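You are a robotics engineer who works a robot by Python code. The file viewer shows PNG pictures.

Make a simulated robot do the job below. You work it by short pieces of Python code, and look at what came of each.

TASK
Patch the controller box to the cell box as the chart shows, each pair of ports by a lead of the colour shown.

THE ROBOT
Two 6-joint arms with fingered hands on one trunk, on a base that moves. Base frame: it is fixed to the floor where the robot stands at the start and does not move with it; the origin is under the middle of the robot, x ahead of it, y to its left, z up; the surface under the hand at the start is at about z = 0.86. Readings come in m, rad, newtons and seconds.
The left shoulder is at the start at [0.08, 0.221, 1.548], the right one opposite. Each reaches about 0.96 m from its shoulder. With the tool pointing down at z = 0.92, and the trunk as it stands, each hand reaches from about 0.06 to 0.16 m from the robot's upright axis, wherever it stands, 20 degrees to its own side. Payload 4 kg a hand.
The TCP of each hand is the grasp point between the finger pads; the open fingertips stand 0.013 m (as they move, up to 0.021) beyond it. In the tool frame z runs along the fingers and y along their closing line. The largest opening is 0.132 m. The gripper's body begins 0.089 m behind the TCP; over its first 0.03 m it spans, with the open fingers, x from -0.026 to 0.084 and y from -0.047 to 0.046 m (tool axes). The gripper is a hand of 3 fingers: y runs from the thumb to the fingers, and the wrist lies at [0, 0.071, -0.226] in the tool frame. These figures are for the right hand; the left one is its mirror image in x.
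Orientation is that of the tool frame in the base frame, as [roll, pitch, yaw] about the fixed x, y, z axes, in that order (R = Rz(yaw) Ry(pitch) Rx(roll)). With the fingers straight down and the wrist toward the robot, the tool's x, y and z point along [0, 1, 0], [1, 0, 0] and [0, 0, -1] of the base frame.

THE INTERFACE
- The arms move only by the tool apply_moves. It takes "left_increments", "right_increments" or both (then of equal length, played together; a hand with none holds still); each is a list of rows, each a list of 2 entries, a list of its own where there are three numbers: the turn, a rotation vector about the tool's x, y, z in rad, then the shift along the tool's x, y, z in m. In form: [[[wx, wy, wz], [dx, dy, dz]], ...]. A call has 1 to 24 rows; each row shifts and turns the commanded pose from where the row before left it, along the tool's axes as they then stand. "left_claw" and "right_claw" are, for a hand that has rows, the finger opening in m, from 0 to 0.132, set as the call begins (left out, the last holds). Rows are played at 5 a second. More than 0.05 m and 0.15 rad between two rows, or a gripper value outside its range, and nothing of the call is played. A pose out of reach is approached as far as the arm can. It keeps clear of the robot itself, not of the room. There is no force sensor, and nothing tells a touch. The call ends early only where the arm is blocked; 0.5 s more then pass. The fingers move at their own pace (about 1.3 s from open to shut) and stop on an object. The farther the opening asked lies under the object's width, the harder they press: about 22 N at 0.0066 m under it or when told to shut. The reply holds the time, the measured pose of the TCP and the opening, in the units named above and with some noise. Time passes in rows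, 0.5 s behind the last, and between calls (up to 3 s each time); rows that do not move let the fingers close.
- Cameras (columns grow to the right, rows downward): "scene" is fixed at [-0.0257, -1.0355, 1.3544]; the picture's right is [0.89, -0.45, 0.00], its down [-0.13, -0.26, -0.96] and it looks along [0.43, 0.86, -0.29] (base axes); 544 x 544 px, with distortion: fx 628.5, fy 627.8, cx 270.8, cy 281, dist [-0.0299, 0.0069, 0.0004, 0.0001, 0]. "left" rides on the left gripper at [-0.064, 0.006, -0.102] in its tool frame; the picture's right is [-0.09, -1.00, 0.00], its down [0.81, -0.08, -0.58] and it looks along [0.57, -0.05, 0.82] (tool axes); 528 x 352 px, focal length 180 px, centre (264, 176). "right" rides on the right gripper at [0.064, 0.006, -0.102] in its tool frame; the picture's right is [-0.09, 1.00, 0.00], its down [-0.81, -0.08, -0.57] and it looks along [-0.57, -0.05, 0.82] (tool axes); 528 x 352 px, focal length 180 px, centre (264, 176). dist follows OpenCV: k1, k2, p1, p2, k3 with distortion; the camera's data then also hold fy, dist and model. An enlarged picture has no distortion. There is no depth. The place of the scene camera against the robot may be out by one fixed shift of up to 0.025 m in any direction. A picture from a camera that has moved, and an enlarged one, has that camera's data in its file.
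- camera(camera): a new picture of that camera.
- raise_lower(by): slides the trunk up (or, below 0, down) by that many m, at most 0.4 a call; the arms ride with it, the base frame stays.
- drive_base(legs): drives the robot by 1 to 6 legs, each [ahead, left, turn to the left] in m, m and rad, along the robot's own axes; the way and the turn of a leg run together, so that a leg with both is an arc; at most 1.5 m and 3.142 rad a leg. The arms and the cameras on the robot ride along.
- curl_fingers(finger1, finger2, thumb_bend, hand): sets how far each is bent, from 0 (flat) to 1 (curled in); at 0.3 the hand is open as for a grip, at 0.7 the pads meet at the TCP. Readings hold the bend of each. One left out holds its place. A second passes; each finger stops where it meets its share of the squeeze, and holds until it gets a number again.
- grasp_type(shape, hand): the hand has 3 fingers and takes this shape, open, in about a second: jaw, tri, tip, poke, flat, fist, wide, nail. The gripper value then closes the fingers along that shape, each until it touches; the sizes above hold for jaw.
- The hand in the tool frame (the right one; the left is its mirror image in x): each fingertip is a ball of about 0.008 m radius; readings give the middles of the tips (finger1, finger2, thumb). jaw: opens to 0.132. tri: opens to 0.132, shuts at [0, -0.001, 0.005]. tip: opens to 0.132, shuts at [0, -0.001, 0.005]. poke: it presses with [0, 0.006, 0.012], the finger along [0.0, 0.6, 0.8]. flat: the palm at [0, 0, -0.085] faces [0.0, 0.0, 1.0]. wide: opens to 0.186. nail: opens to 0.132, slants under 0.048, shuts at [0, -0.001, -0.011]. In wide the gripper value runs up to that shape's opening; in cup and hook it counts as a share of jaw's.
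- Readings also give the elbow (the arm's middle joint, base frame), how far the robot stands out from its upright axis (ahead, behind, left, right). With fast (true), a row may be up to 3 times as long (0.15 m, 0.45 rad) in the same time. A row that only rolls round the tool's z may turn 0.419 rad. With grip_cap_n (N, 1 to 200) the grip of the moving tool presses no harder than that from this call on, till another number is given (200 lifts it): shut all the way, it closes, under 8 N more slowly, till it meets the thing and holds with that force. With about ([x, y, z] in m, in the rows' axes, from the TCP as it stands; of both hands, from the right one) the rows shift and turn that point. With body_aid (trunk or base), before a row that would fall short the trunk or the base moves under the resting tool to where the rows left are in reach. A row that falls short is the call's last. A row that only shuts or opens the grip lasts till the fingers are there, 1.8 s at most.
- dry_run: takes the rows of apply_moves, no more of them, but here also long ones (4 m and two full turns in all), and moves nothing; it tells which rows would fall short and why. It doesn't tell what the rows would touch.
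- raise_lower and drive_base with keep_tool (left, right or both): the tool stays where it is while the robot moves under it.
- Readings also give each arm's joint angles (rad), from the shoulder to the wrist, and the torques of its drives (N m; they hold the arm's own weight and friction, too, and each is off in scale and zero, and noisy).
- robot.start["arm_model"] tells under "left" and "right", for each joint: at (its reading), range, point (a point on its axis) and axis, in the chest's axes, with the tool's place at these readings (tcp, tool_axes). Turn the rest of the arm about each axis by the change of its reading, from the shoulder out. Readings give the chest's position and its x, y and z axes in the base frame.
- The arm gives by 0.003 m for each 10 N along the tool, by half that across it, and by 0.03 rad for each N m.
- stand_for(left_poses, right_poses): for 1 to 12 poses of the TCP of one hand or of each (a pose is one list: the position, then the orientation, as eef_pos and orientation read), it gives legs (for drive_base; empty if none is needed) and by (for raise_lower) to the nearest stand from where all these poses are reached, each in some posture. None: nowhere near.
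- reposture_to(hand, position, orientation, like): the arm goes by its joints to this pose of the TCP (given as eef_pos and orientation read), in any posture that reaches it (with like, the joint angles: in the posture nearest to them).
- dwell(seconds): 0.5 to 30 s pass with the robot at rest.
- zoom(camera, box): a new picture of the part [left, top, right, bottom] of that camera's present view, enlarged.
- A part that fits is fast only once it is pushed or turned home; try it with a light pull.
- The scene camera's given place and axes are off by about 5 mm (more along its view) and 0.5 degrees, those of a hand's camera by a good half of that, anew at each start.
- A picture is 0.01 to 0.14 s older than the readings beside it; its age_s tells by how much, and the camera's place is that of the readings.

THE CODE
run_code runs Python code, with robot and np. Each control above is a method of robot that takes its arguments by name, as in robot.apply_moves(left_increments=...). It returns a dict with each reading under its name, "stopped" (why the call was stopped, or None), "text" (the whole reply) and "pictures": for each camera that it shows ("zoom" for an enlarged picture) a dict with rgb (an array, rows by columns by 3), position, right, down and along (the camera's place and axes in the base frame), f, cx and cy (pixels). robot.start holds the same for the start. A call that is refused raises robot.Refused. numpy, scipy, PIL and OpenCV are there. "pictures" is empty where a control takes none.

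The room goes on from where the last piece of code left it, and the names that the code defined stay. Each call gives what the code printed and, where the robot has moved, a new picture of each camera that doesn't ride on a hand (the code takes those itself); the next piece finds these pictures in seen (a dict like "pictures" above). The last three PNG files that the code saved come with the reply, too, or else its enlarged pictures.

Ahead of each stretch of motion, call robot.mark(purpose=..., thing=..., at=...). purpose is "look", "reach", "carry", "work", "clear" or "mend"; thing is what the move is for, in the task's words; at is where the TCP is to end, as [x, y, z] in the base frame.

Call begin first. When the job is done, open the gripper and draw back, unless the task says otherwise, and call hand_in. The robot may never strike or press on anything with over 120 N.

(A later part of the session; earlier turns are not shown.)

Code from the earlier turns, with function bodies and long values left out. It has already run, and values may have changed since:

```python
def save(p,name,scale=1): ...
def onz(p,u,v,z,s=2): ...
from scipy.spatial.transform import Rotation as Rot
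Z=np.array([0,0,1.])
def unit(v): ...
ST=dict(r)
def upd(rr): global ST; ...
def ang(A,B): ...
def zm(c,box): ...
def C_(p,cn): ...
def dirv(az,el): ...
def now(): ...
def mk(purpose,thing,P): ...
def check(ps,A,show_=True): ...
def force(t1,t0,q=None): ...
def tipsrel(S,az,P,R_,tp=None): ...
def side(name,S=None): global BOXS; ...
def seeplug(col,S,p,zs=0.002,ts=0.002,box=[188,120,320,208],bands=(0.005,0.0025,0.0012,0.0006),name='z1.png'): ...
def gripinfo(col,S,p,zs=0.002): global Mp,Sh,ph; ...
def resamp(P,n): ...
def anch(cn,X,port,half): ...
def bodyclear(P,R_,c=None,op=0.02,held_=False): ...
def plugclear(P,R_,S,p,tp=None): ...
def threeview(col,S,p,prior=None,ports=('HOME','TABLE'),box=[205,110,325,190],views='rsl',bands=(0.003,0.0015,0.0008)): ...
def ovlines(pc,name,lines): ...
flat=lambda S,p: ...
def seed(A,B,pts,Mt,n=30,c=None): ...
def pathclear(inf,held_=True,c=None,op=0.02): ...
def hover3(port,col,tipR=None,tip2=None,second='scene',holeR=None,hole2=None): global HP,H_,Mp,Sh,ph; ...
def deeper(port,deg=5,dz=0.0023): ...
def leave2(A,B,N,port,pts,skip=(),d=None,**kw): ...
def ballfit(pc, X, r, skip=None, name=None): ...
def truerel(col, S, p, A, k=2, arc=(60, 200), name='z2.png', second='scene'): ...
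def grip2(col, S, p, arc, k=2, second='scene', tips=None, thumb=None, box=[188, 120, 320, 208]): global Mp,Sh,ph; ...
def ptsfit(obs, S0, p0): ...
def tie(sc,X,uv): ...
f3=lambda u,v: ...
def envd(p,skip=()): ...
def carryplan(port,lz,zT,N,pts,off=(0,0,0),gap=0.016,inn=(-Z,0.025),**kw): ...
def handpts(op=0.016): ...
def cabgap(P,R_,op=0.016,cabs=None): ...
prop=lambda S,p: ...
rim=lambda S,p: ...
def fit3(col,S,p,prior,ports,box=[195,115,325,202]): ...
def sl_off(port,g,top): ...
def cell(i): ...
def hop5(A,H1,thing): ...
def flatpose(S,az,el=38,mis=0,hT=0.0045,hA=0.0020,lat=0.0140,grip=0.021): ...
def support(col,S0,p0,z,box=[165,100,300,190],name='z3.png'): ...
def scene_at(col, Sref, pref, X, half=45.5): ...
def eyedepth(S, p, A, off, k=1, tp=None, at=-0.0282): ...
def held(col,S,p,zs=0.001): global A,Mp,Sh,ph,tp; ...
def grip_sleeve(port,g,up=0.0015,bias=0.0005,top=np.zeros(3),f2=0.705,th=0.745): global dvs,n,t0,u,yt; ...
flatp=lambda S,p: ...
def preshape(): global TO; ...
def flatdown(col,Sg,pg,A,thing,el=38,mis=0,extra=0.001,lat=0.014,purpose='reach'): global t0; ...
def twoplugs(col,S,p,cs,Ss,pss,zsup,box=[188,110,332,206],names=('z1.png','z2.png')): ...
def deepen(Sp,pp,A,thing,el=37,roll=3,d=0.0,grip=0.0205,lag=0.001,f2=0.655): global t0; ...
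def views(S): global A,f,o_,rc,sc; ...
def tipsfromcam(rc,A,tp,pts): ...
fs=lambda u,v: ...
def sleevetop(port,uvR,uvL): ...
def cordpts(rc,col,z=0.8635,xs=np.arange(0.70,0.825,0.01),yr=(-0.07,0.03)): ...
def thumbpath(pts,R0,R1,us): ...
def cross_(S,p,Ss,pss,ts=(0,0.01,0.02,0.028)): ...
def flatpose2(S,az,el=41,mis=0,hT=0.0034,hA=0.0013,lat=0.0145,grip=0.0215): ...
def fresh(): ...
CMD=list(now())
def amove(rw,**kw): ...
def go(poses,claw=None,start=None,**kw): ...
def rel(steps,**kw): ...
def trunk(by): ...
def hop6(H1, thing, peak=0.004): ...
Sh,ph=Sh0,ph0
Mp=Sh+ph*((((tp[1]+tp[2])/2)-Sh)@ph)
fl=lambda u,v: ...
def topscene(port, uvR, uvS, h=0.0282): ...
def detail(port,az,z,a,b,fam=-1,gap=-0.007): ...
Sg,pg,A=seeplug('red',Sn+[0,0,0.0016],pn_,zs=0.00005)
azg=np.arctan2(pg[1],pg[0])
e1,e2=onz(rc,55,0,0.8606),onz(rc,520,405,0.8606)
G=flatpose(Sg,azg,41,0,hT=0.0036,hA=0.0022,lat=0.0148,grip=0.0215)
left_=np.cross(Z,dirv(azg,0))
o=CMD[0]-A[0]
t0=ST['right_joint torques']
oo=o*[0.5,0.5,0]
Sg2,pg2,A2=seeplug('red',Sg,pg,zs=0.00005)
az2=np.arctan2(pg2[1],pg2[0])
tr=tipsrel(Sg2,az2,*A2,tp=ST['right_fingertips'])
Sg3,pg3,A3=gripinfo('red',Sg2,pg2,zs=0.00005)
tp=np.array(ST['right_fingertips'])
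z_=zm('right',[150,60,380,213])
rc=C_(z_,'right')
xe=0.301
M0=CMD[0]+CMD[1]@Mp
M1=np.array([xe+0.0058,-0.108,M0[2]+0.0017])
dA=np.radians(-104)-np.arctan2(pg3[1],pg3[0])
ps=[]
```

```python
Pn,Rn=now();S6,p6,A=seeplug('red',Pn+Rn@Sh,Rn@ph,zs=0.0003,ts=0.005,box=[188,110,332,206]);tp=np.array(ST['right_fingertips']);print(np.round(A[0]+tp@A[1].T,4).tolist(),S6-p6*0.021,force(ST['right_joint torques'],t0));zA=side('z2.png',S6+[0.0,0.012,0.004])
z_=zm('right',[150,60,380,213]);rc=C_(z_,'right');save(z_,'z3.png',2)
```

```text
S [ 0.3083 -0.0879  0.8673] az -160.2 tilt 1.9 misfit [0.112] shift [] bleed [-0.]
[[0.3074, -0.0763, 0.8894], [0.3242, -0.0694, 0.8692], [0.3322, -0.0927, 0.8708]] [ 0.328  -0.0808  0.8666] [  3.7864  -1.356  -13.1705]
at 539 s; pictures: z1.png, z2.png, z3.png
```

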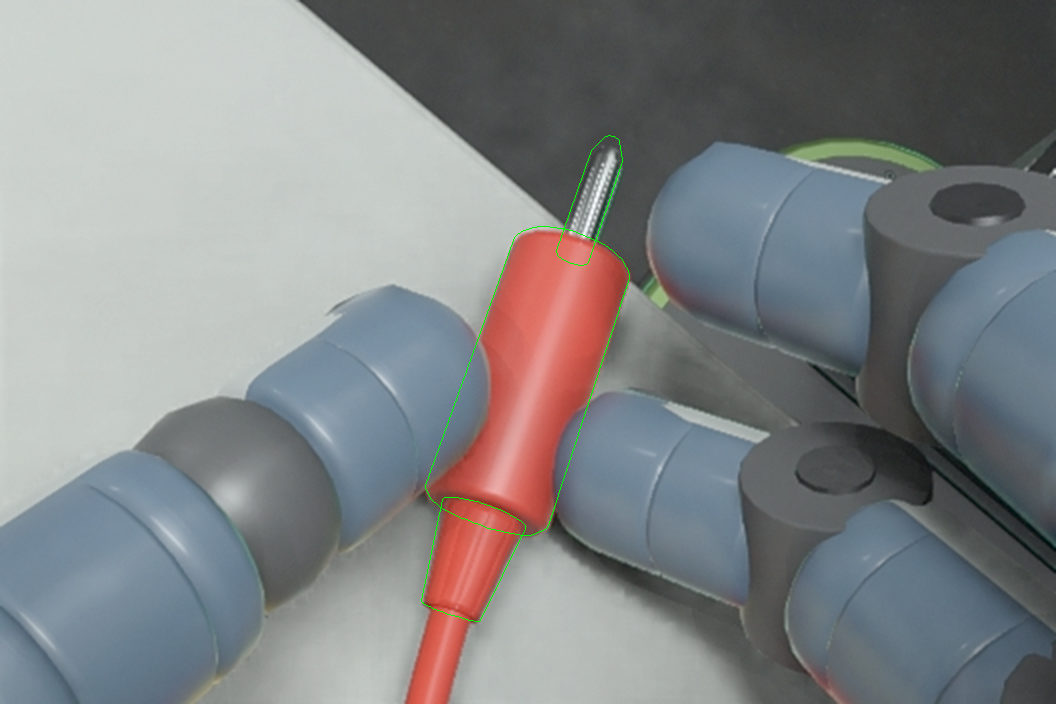

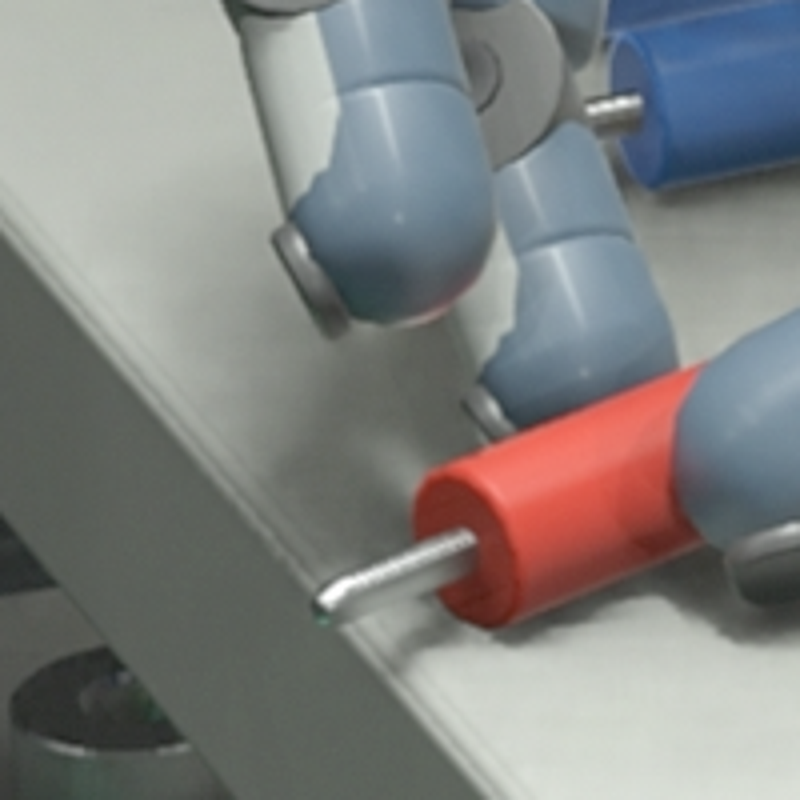

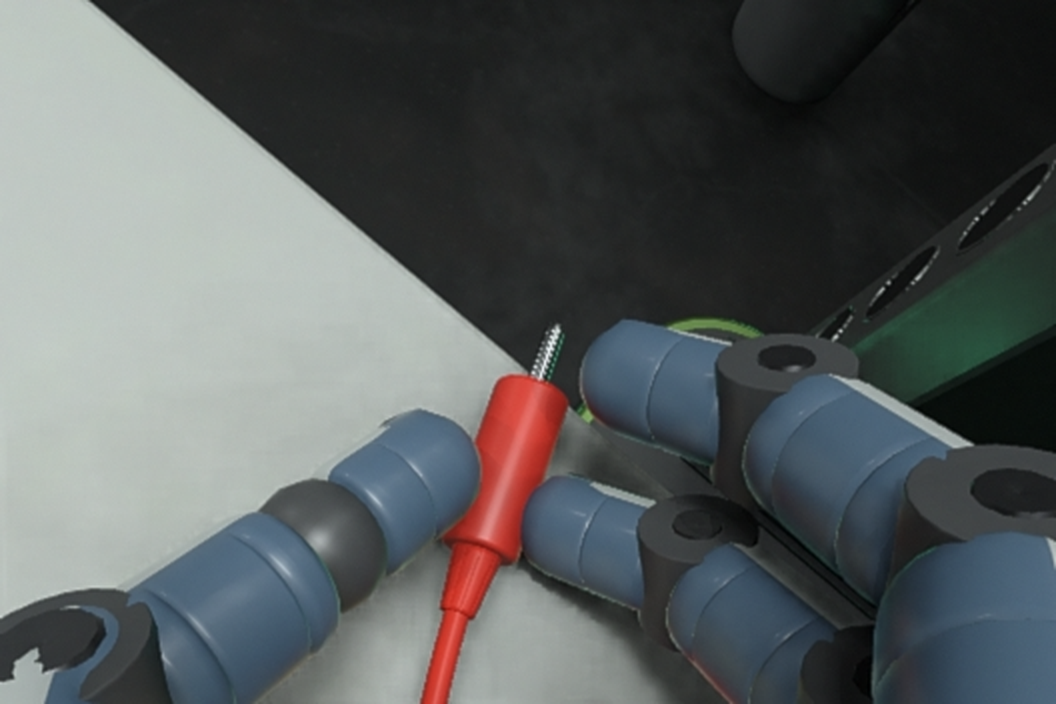

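```python
def rolled(A,p,deg,tpT=np.array([0,-0.0108,0.0043])):
    T=A[0]+A[1]@tpT;r_=Rot.from_rotvec(p*np.radians(deg)).as_matrix();return T+r_@(A[0]-T),r_@A[1]
for azd in(-104,-110,-116):
    dA=np.radians(azd)-np.arctan2(pg3[1],pg3[0]);R_=Rot.from_rotvec(Z*dA).as_matrix()@CMD[1];E=(M1-R_@Mp,R_);Er=rolled(E,dirv(np.radians(azd),0),12)
    print(azd,bodyclear(*E)[:2],bodyclear(*Er)[:2],np.round(E[0]+E[1]@tp[1],4),np.round(Er[0]+Er[1]@tp[1],4))
```

```text
-104 ([-0.48, -0.38, 0.0, 1.67, -0.84, -1.14, -2.9], 0.1) ([-0.6, -0.42, 0.0, 1.62, -1.07, -1.14, -2.59], 0.41) [ 0.2952 -0.1049  0.8689] [ 0.296  -0.1051  0.864 ]
-110 ([-0.46, -0.34, 0.0, 1.64, -0.83, -1.2, -2.86], 0.15) ([-0.58, -0.37, 0.0, 1.59, -1.05, -1.21, -2.57], 0.43) [ 0.2956 -0.1038  0.8689] [ 0.2964 -0.104   0.864 ]
-116 ([-0.43, -0.3, 0.0, 1.61, -0.83, -1.27, -2.81], 0.19) ([-0.55, -0.33, 0.0, 1.56, -1.03, -1.28, -2.54], 0.46) [ 0.2961 -0.1026  0.8689] [ 0.2969 -0.103   0.864 ]
at 539 s; pictures: none, as the robot has not moved
```

```python
azd=-108;pt_=dirv(np.radians(azd),0);M1=np.array([xe+0.0052,-0.108,M0[2]+0.0017]);dA=np.radians(azd)-np.arctan2(pg3[1],pg3[0]);ps=[]
for u,w in zip((0.04,0.14,0.28,0.44,0.6,0.75,0.88,0.96,1),(0.06,0.18,0.33,0.48,0.63,0.77,0.89,0.97,1)):
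    R_=Rot.from_rotvec(Z*dA*w).as_matrix()@CMD[1];M=M0+(M1-M0)*np.array([u**1.5,u,1]);ps.append((M-R_@Mp,R_))
mk('carry','second red lead, second plug (to the table edge for a deeper grip)',ps[-1][0]);go(ps);print(ST['right_fingertips'])
```

```text
t 541.9 err [3.  2.  1.5] to CMD [3.  2.  1.5] [-0.004 -0.008  0.001] cz 1.5403
[[0.0118, 0.0218, 0.0039], [-0.0125, 0.0098, 0.0033], [0.0002, -0.0103, 0.006]]
at 542 s; pictures: scene
```

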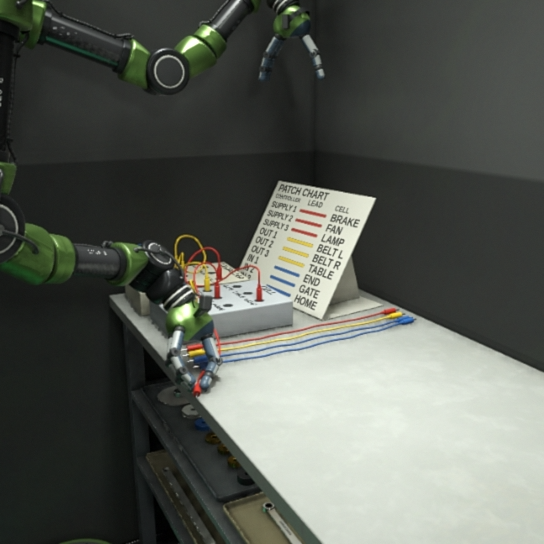

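```python
Pn,Rn=now();S6,p6,A=seeplug('red',Pn+Rn@Sh,Rn@ph,zs=0.0003,ts=0.005,box=[188,110,332,206]);tp=np.array(ST['right_fingertips']);print(np.round(A[0]+tp@A[1].T,4).tolist(),S6-p6*0.021,force(ST['right_joint torques'],t0));zA=side('z2.png',S6+[0.0,0.012,0.004])
z_=zm('right',[150,60,380,213]);rc=C_(z_,'right');save(z_,'z3.png',2)
```

```text
S [ 0.3005 -0.1263  0.8671] az -113.2 tilt 1.5 misfit [0.135] shift [] bleed [0.2]
[[0.2932, -0.1199, 0.89], [0.2982, -0.1024, 0.8699], [0.3203, -0.1116, 0.8708]] [ 0.3088 -0.107   0.8666] [ -1.9746  -5.2946 -10.5726]
at 542 s; pictures: z1.png, z2.png, z3.png
```

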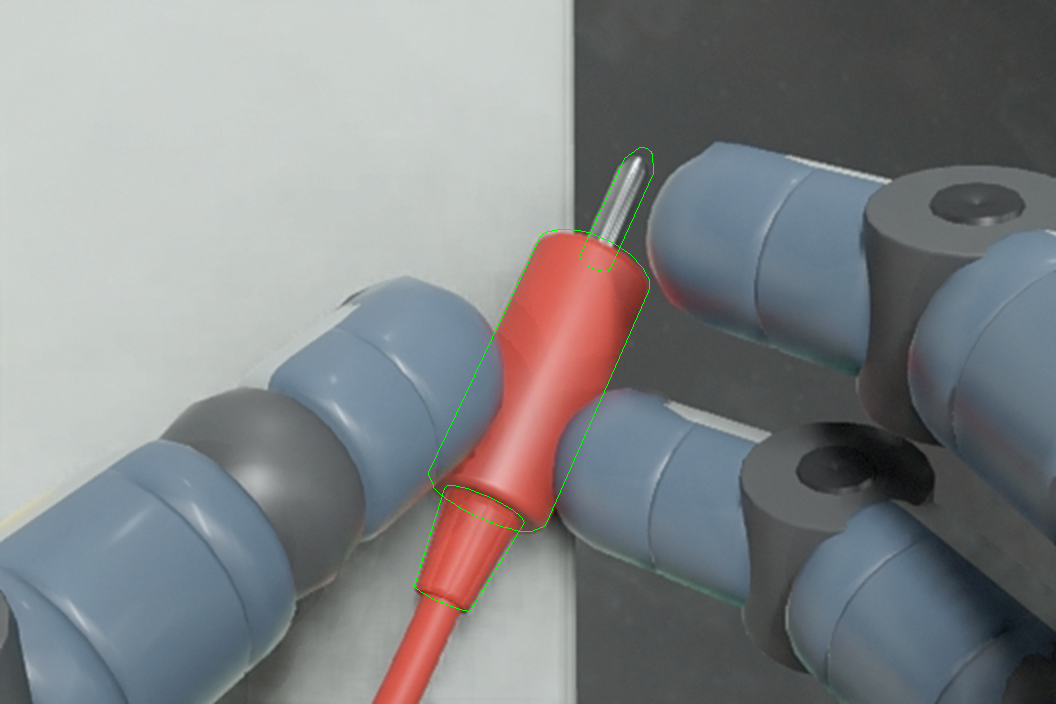

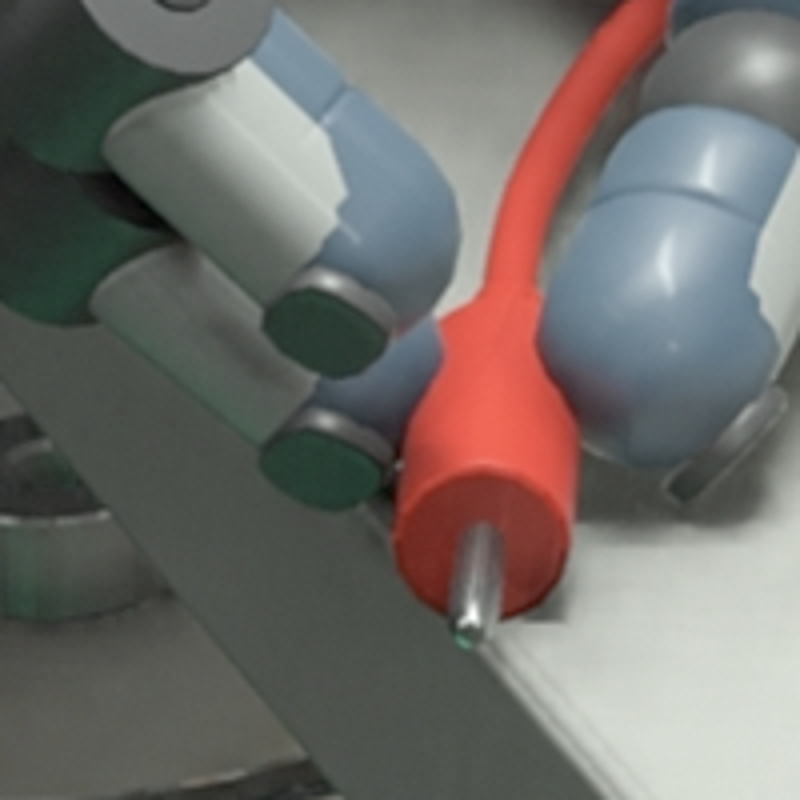

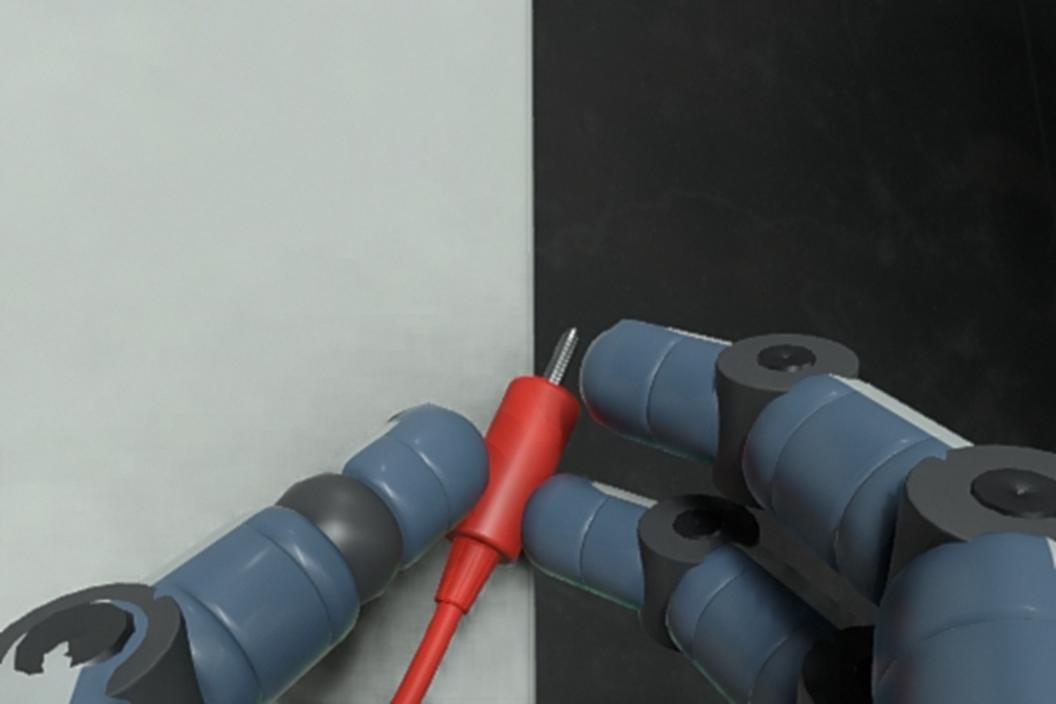

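```python
import inspect
import linecache
Pn,Rn=now();print(Pn,CMD[0],ST['right_fingertips'],ST['right_bend'])
z_=zm('right',[150,60,380,213]);rc=C_(z_,'right');save(z_,'z3.png',2)
zA=side('z2.png',S6+[0.0,0.012,0.004])
save(robot.camera(camera='scene')['pictures']['scene'],'z1.png',2)
```

```text
[ 0.3114 -0.1077  0.8777] [ 0.3082 -0.1095  0.8766] [[0.0118, 0.0218, 0.0039], [-0.0125, 0.0098, 0.0033], [0.0002, -0.0103, 0.006]] [0.62, 0.69, 0.7]
at 542 s; pictures: z3.png, z2.png, z1.png
```

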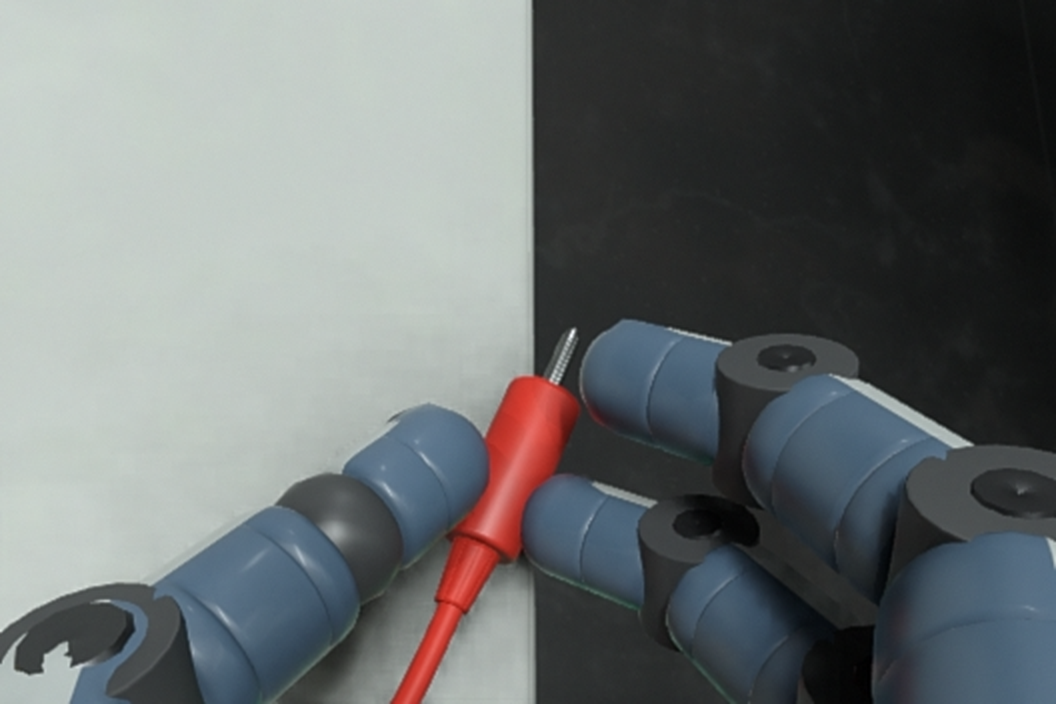

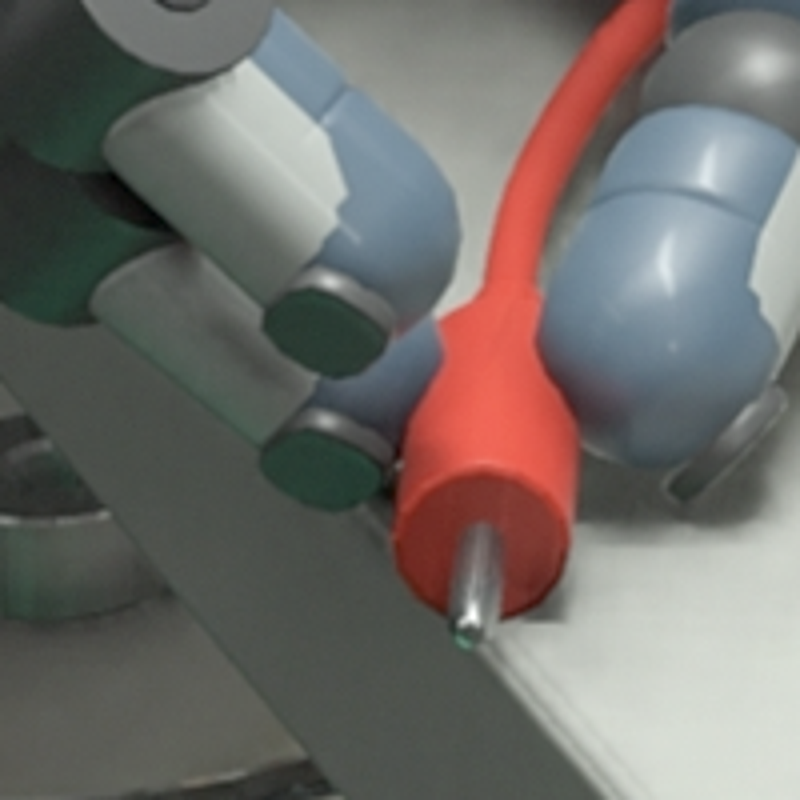

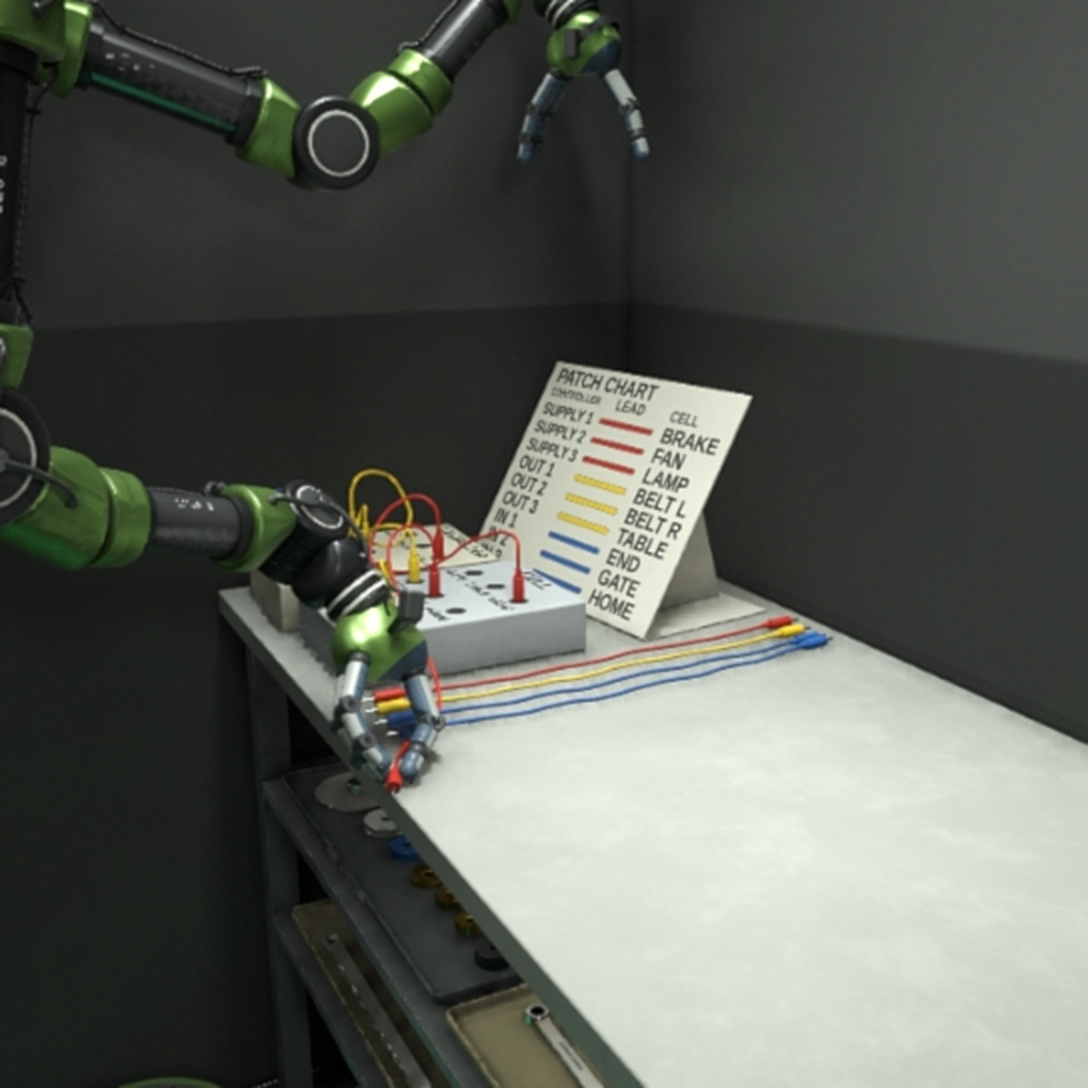

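```python
mk('carry','second red lead, second plug (to the table edge for a deeper grip)',CMD[0]+[-0.0005,0,0.0011])
rel([[-0.0006,0.0005,0.0011]])
```

```text
t 542.8 None moved [-2.5625 -1.1937 -1.0115] asked [-0.6  0.5  1.1] to CMD [ 1.3  0.1 -1. ] [[0.0118, 0.0218, 0.0039], [-0.0118, 0.0087, 0.0026], [-0.0001, -0.012, 0.0041]] [0.62, 0.71, 0.68]
at 543 s; pictures: scene, 2302_zoom.png, 2304_zoom.png, 2305_zoom.png
```

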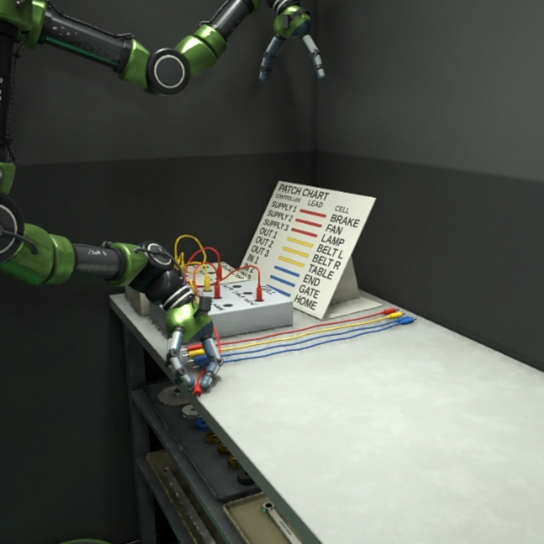

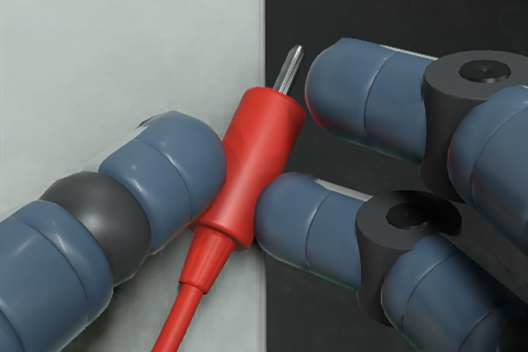

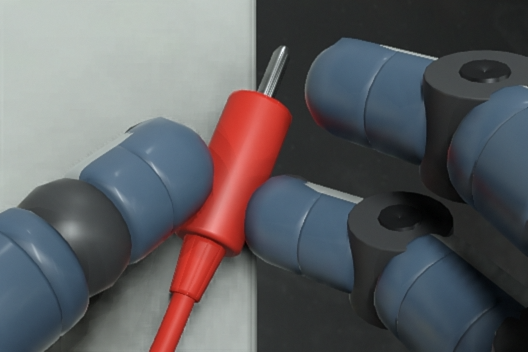

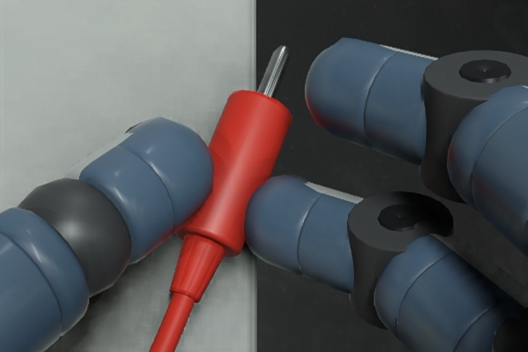

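```python
Pn,Rn=now();S6,p6,A=seeplug('red',Pn+Rn@Sh,Rn@ph,zs=0.0003,ts=0.005,box=[188,110,332,206]);tp=np.array(ST['right_fingertips']);print(np.round(A[0]+tp@A[1].T,4).tolist(),S6-p6*0.021,force(ST['right_joint torques'],t0));zA=side('z2.png',S6+[0.0,0.012,0.004])
z_=zm('right',[150,60,380,213]);rc=C_(z_,'right');save(z_,'z3.png',2);print((A[0]-CMD[0])*1e3)
```

```text
S [ 0.3008 -0.1266  0.8664] az -111.0 tilt 1.7 misfit [0.152] shift [] bleed [0.5]
[[0.2907, -0.1211, 0.8891], [0.297, -0.1035, 0.8696], [0.3195, -0.1111, 0.8703]] [ 0.3083 -0.107   0.8657] [-0.9696 -4.2049 -7.3233]
[ 1.2728  0.0554 -0.9694]
at 543 s; pictures: z1.png, z2.png, z3.png
```

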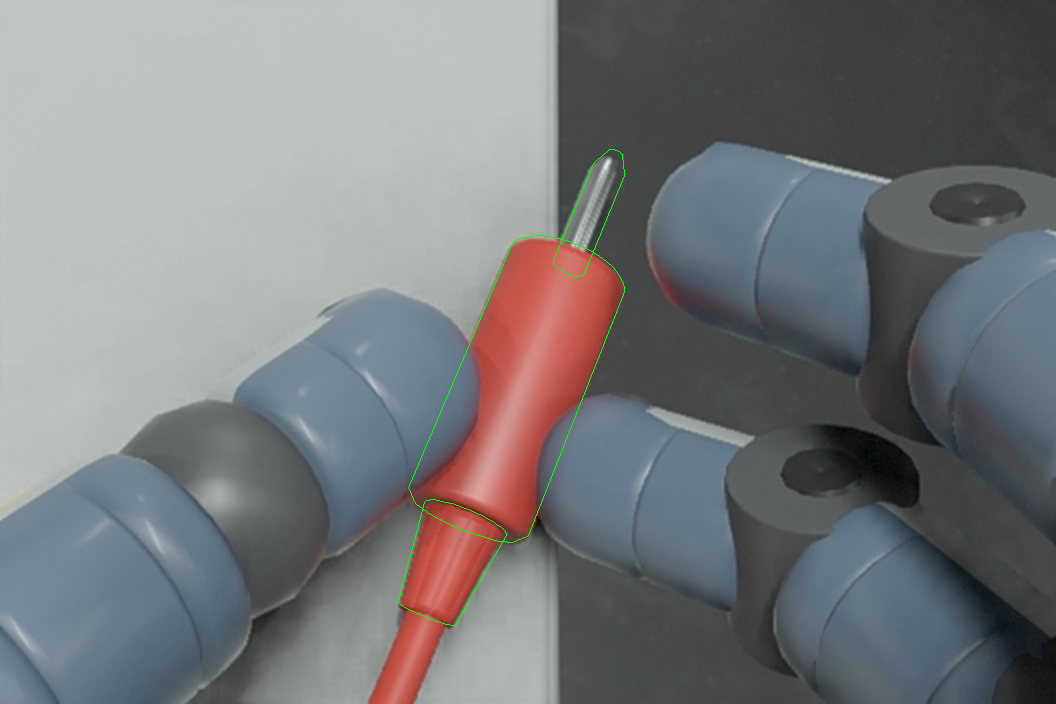

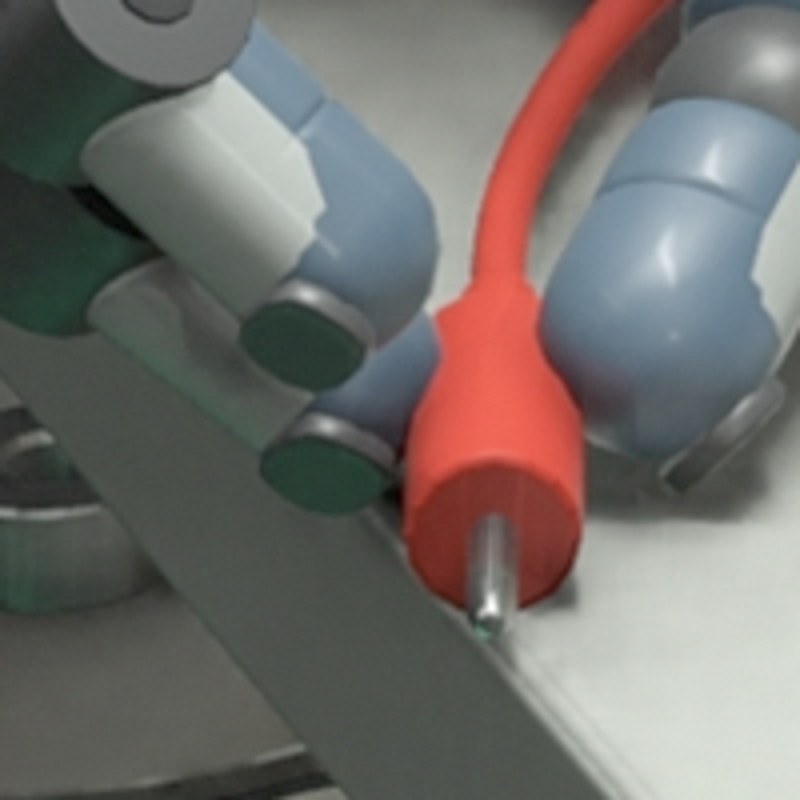

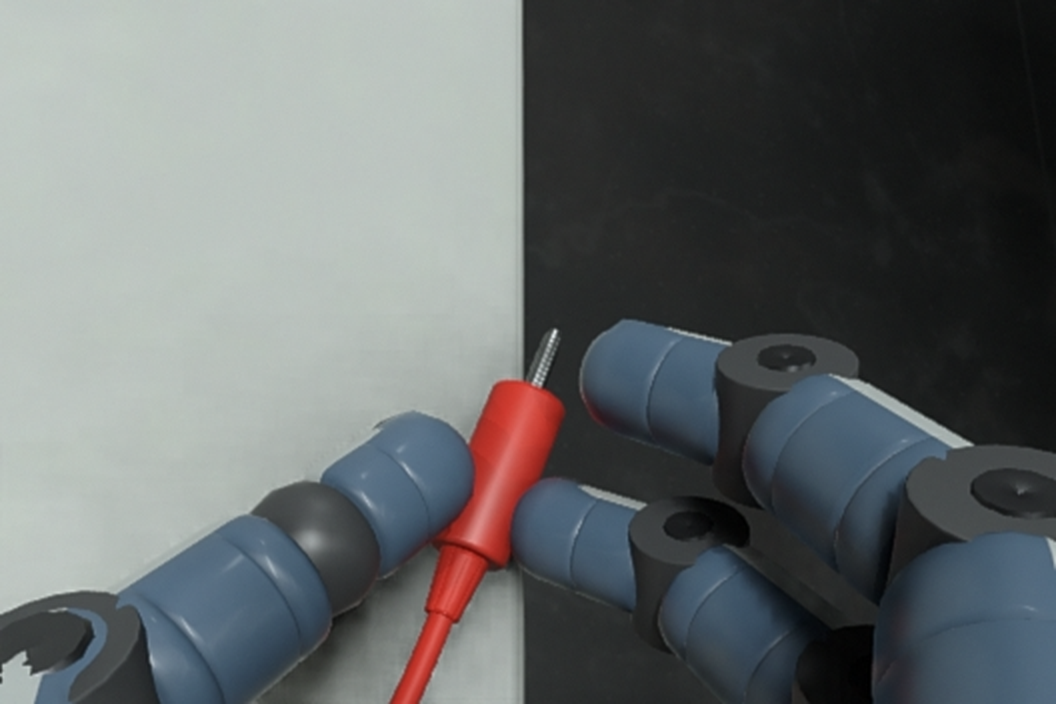

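```python
rel([[-0.0015,0.0005,0.0004],[-0.0015,0.0005,0.0002]])
```

```text
t 543.7 None moved [-4.1961  0.3249 -0.3607] asked [-3.   1.   0.6] to CMD [ 0.1 -0.6 -1.9] [[0.0118, 0.0218, 0.0039], [-0.0122, 0.0103, 0.0043], [-0.0002, -0.0092, 0.0036]] [0.62, 0.69, 0.7]
at 544 s; pictures: scene, 2312_zoom.png, 2314_zoom.png, 2315_zoom.png
```

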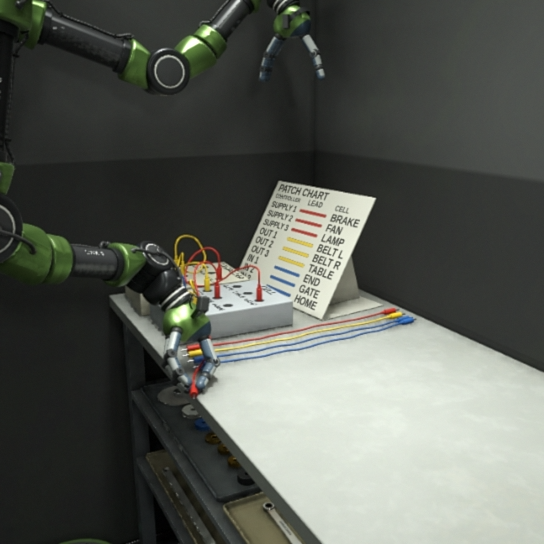

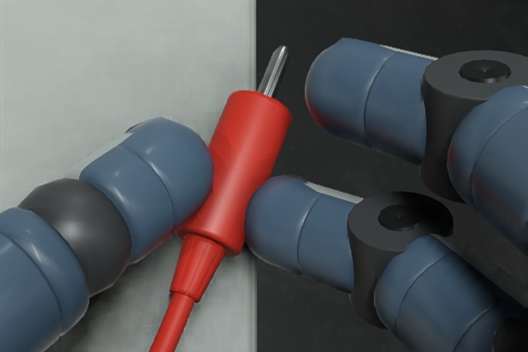

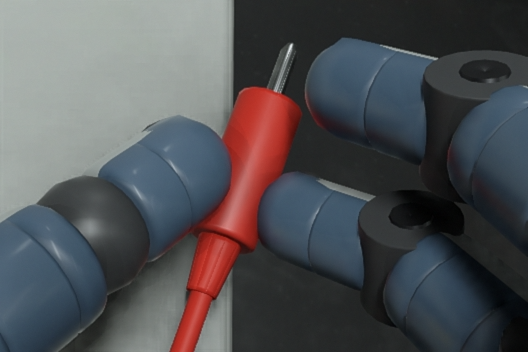

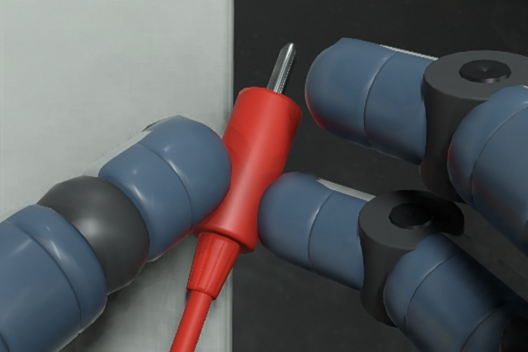

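```python
Pn,Rn=now();S6,p6,A=seeplug('red',Pn+Rn@Sh,Rn@ph,zs=0.0003,ts=0.005,box=[188,110,332,206]);tp=np.array(ST['right_fingertips']);print(np.round(A[0]+tp@A[1].T,4).tolist(),S6-p6*0.021,force(ST['right_joint torques'],t0));zA=side('z2.png',S6+[0.0,0.012,0.004])
print((A[0]-CMD[0])*1e3)
```

```text
S [ 0.2949 -0.127   0.8665] az -109.0 tilt 1.9 misfit [0.132] shift [] bleed [0.4]
[[0.2865, -0.1208, 0.8887], [0.2908, -0.1042, 0.8684], [0.3127, -0.1105, 0.871]] [ 0.3017 -0.1072  0.8658] [ 0.2358 -4.4036 -4.2731]
[ 0.0767 -0.6198 -1.9301]
at 544 s; pictures: z1.png, z2.png
```

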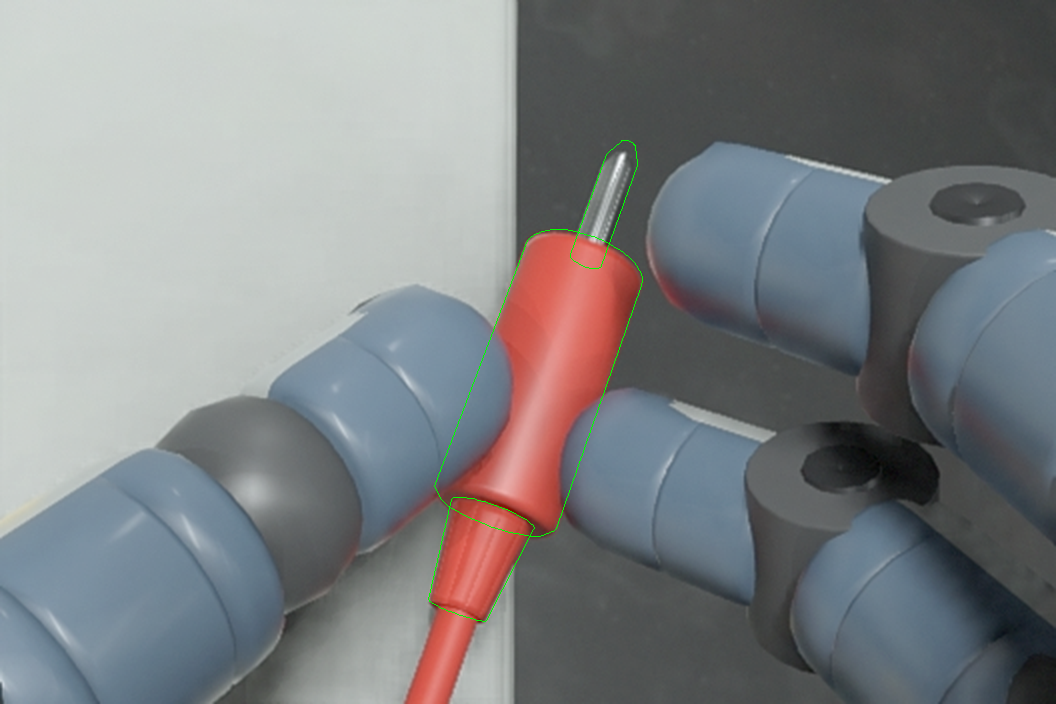

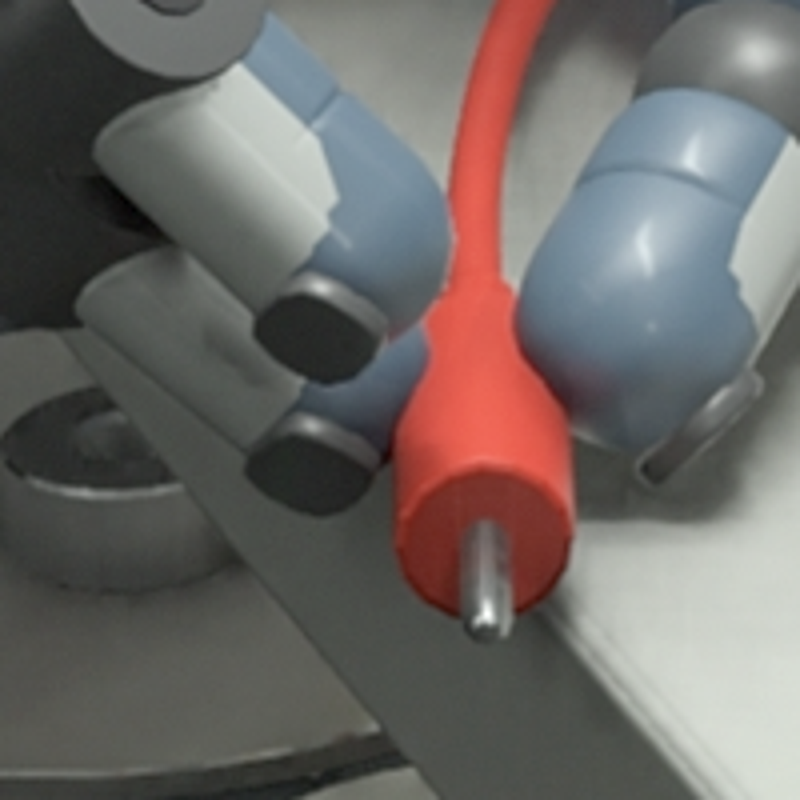

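```python
rel([[0.0028,0,-0.0002],[0.0002,0,-0.0008]])
Pn,Rn=now();print(np.round(Pn+np.array(ST['right_fingertips'])@Rn.T,4).tolist())
```

```text
t 544.3 None moved [3.1096 0.2929 0.4996] asked [ 3.  0. -1.] to CMD [ 0.2 -0.3 -0.4] [[0.0118, 0.0218, 0.0039], [-0.0121, 0.0109, 0.0037], [-0.0002, -0.0092, 0.0036]] [0.62, 0.69, 0.7]
[[0.2896, -0.1205, 0.8892], [0.2935, -0.1036, 0.8695], [0.3158, -0.1102, 0.8715]]
at 544 s; pictures: scene, 2323_zoom.png, 2324_zoom.png, 2325_zoom.png
```

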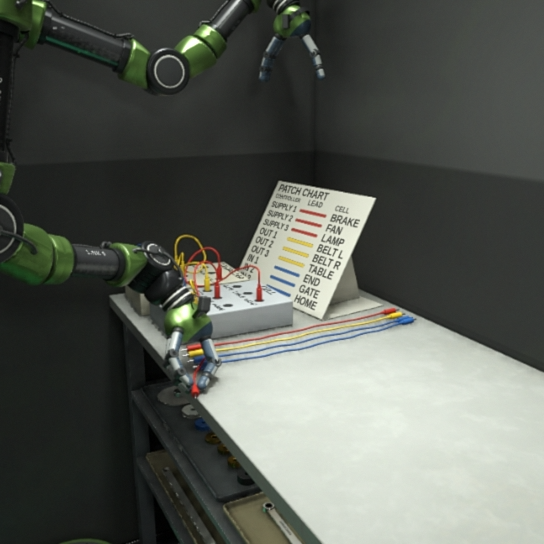

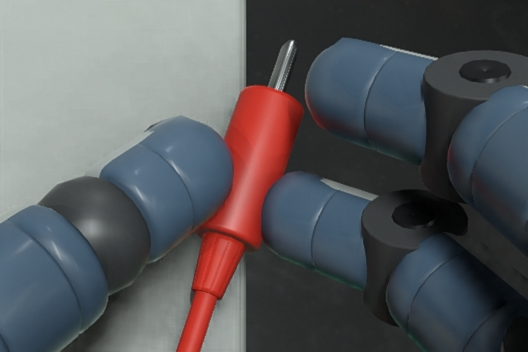

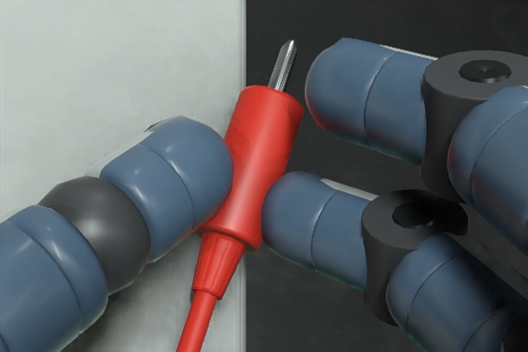

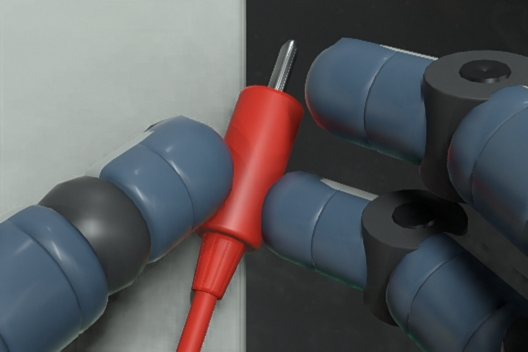

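```python
Pn,Rn=now();S6,p6,A=seeplug('red',Pn+Rn@Sh,Rn@ph,zs=0.0003,ts=0.005,box=[188,110,332,206]);tp=np.array(ST['right_fingertips']);print(np.round(A[0]+tp@A[1].T,4).tolist(),S6-p6*0.021,force(ST['right_joint torques'],t0));zA=side('z2.png',S6+[0.0,0.012,0.004])
print((A[0]-CMD[0])*1e3)
```

```text
S [ 0.2976 -0.1272  0.8667] az -108.1 tilt 1.8 misfit [0.137] shift [] bleed [0.4]
[[0.2896, -0.1205, 0.8892], [0.2935, -0.1036, 0.8695], [0.3158, -0.1102, 0.8715]] [ 0.3041 -0.1073  0.866 ] [ 2.0829 -4.9141 -7.2998]
[ 0.1863 -0.3269 -0.4305]
at 544 s; pictures: z1.png, z2.png
```

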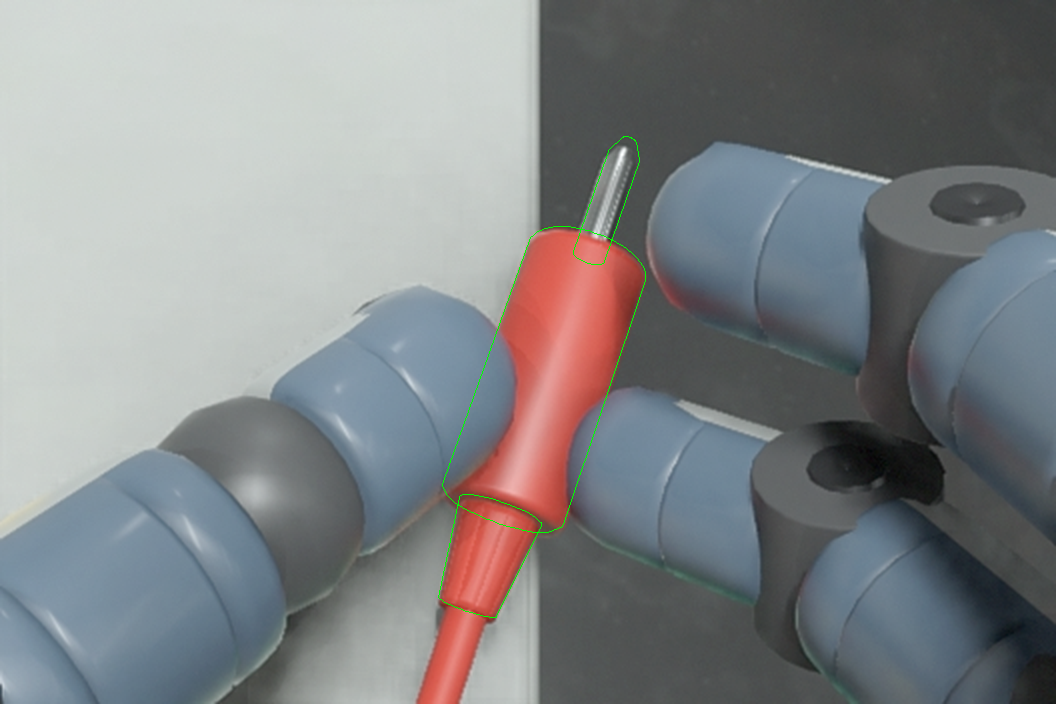

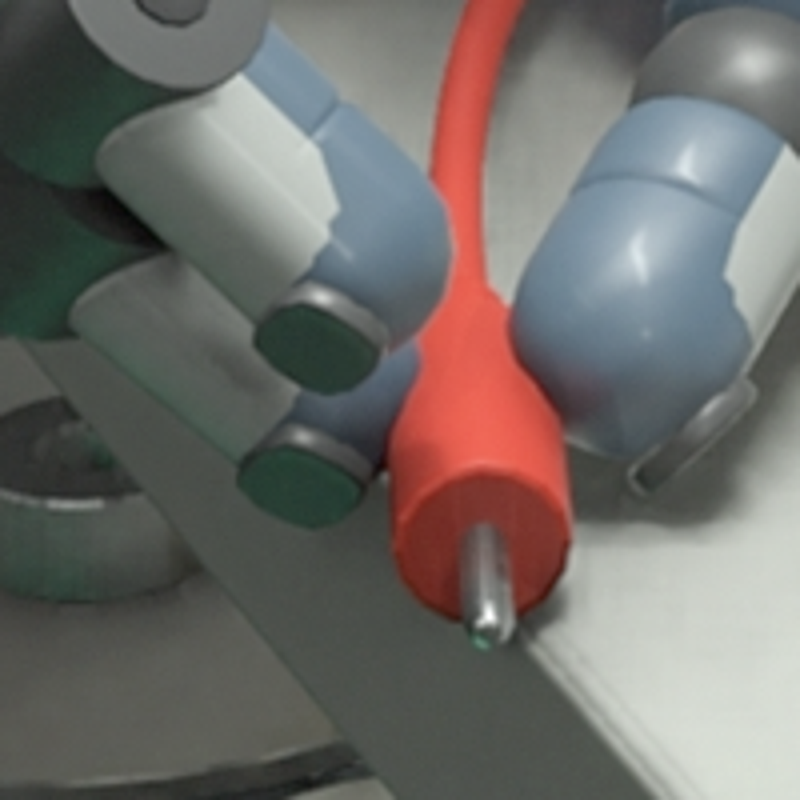

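```python
pr=unit(p6*[1,1,0]);tpT=np.array(ST['right_fingertips'][2])
ps=[rolled(tuple(CMD),pr,d,tpT) for d in (3,7,10.5,12)]
ps=[(P-Z*0.0005*(i+1)/4,R_) for i,(P,R_) in enumerate(ps)]
print(np.round(ps[-1][0]+ps[-1][1]@tp[1],4),bodyclear(*ps[-1]))
mk('reach','second red lead, second plug (deeper grip)',ps[-1][0])
r=upd(robot.curl_fingers(finger2=0.68,hand='right'));print(r['right_fingertips'],r['right_bend'])
go(ps);print(ST['right_fingertips'],force(ST['right_joint torques'],t0))
```

```text
[ 0.2942 -0.1036  0.8647] ([-0.6, -0.39, 0.0, 1.6, -1.06, -1.19, -2.57], 0.43, {'table': 0, 'cables': 14})
[[0.0118, 0.0218, 0.0039], [-0.0121, 0.0109, 0.0037], [-0.0002, -0.0107, 0.0048]] [0.62, 0.68, 0.7]
t 547.3 err [ 0.8 -0.8 -1.3] to CMD [ 0.8 -0.8 -1.3] [-0.003 -0.002  0.002] cz 1.541
[[0.0118, 0.0218, 0.0039], [-0.0121, 0.0109, 0.0037], [0.0005, -0.0126, 0.0032]] [ 2.858  -6.32   -7.4142]
at 547 s; pictures: scene
```

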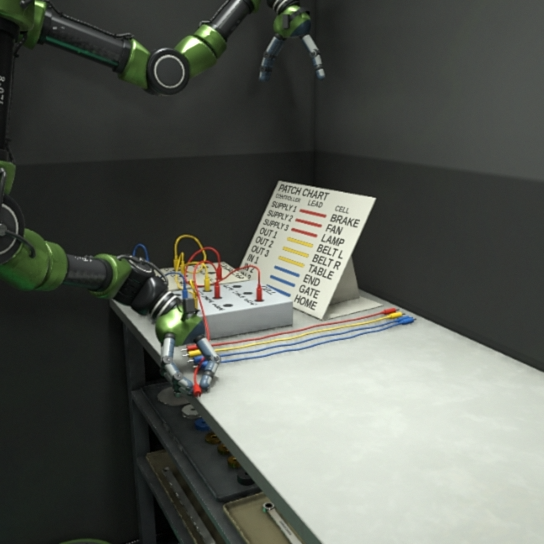

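```python
S7,p7,A=seeplug('red',S6,p6,zs=0.0003,ts=0.01,box=[188,110,332,206]);tp=np.array(ST['right_fingertips']);print(np.round(A[0]+tp@A[1].T,4).tolist(),S7-p7*0.021);zA=side('z2.png',S7+[0.0,0.012,0.004])
print(tipsrel(S7,np.arctan2(p7[1],p7[0]),*A,tp=tp).tolist())
```

```text
S [ 0.3021 -0.1269  0.8664] az -106.0 tilt 5.0 misfit [0.129] shift [] bleed [0.5]
[[0.2883, -0.1192, 0.8824], [0.296, -0.1035, 0.8628], [0.3209, -0.1098, 0.8699]] [ 0.3078 -0.1068  0.8646]
[[3.6, -15.4, 16.0], [20.8, -12.3, -3.6], [21.6, 13.4, 3.5]]
at 547 s; pictures: z1.png, z2.png
```

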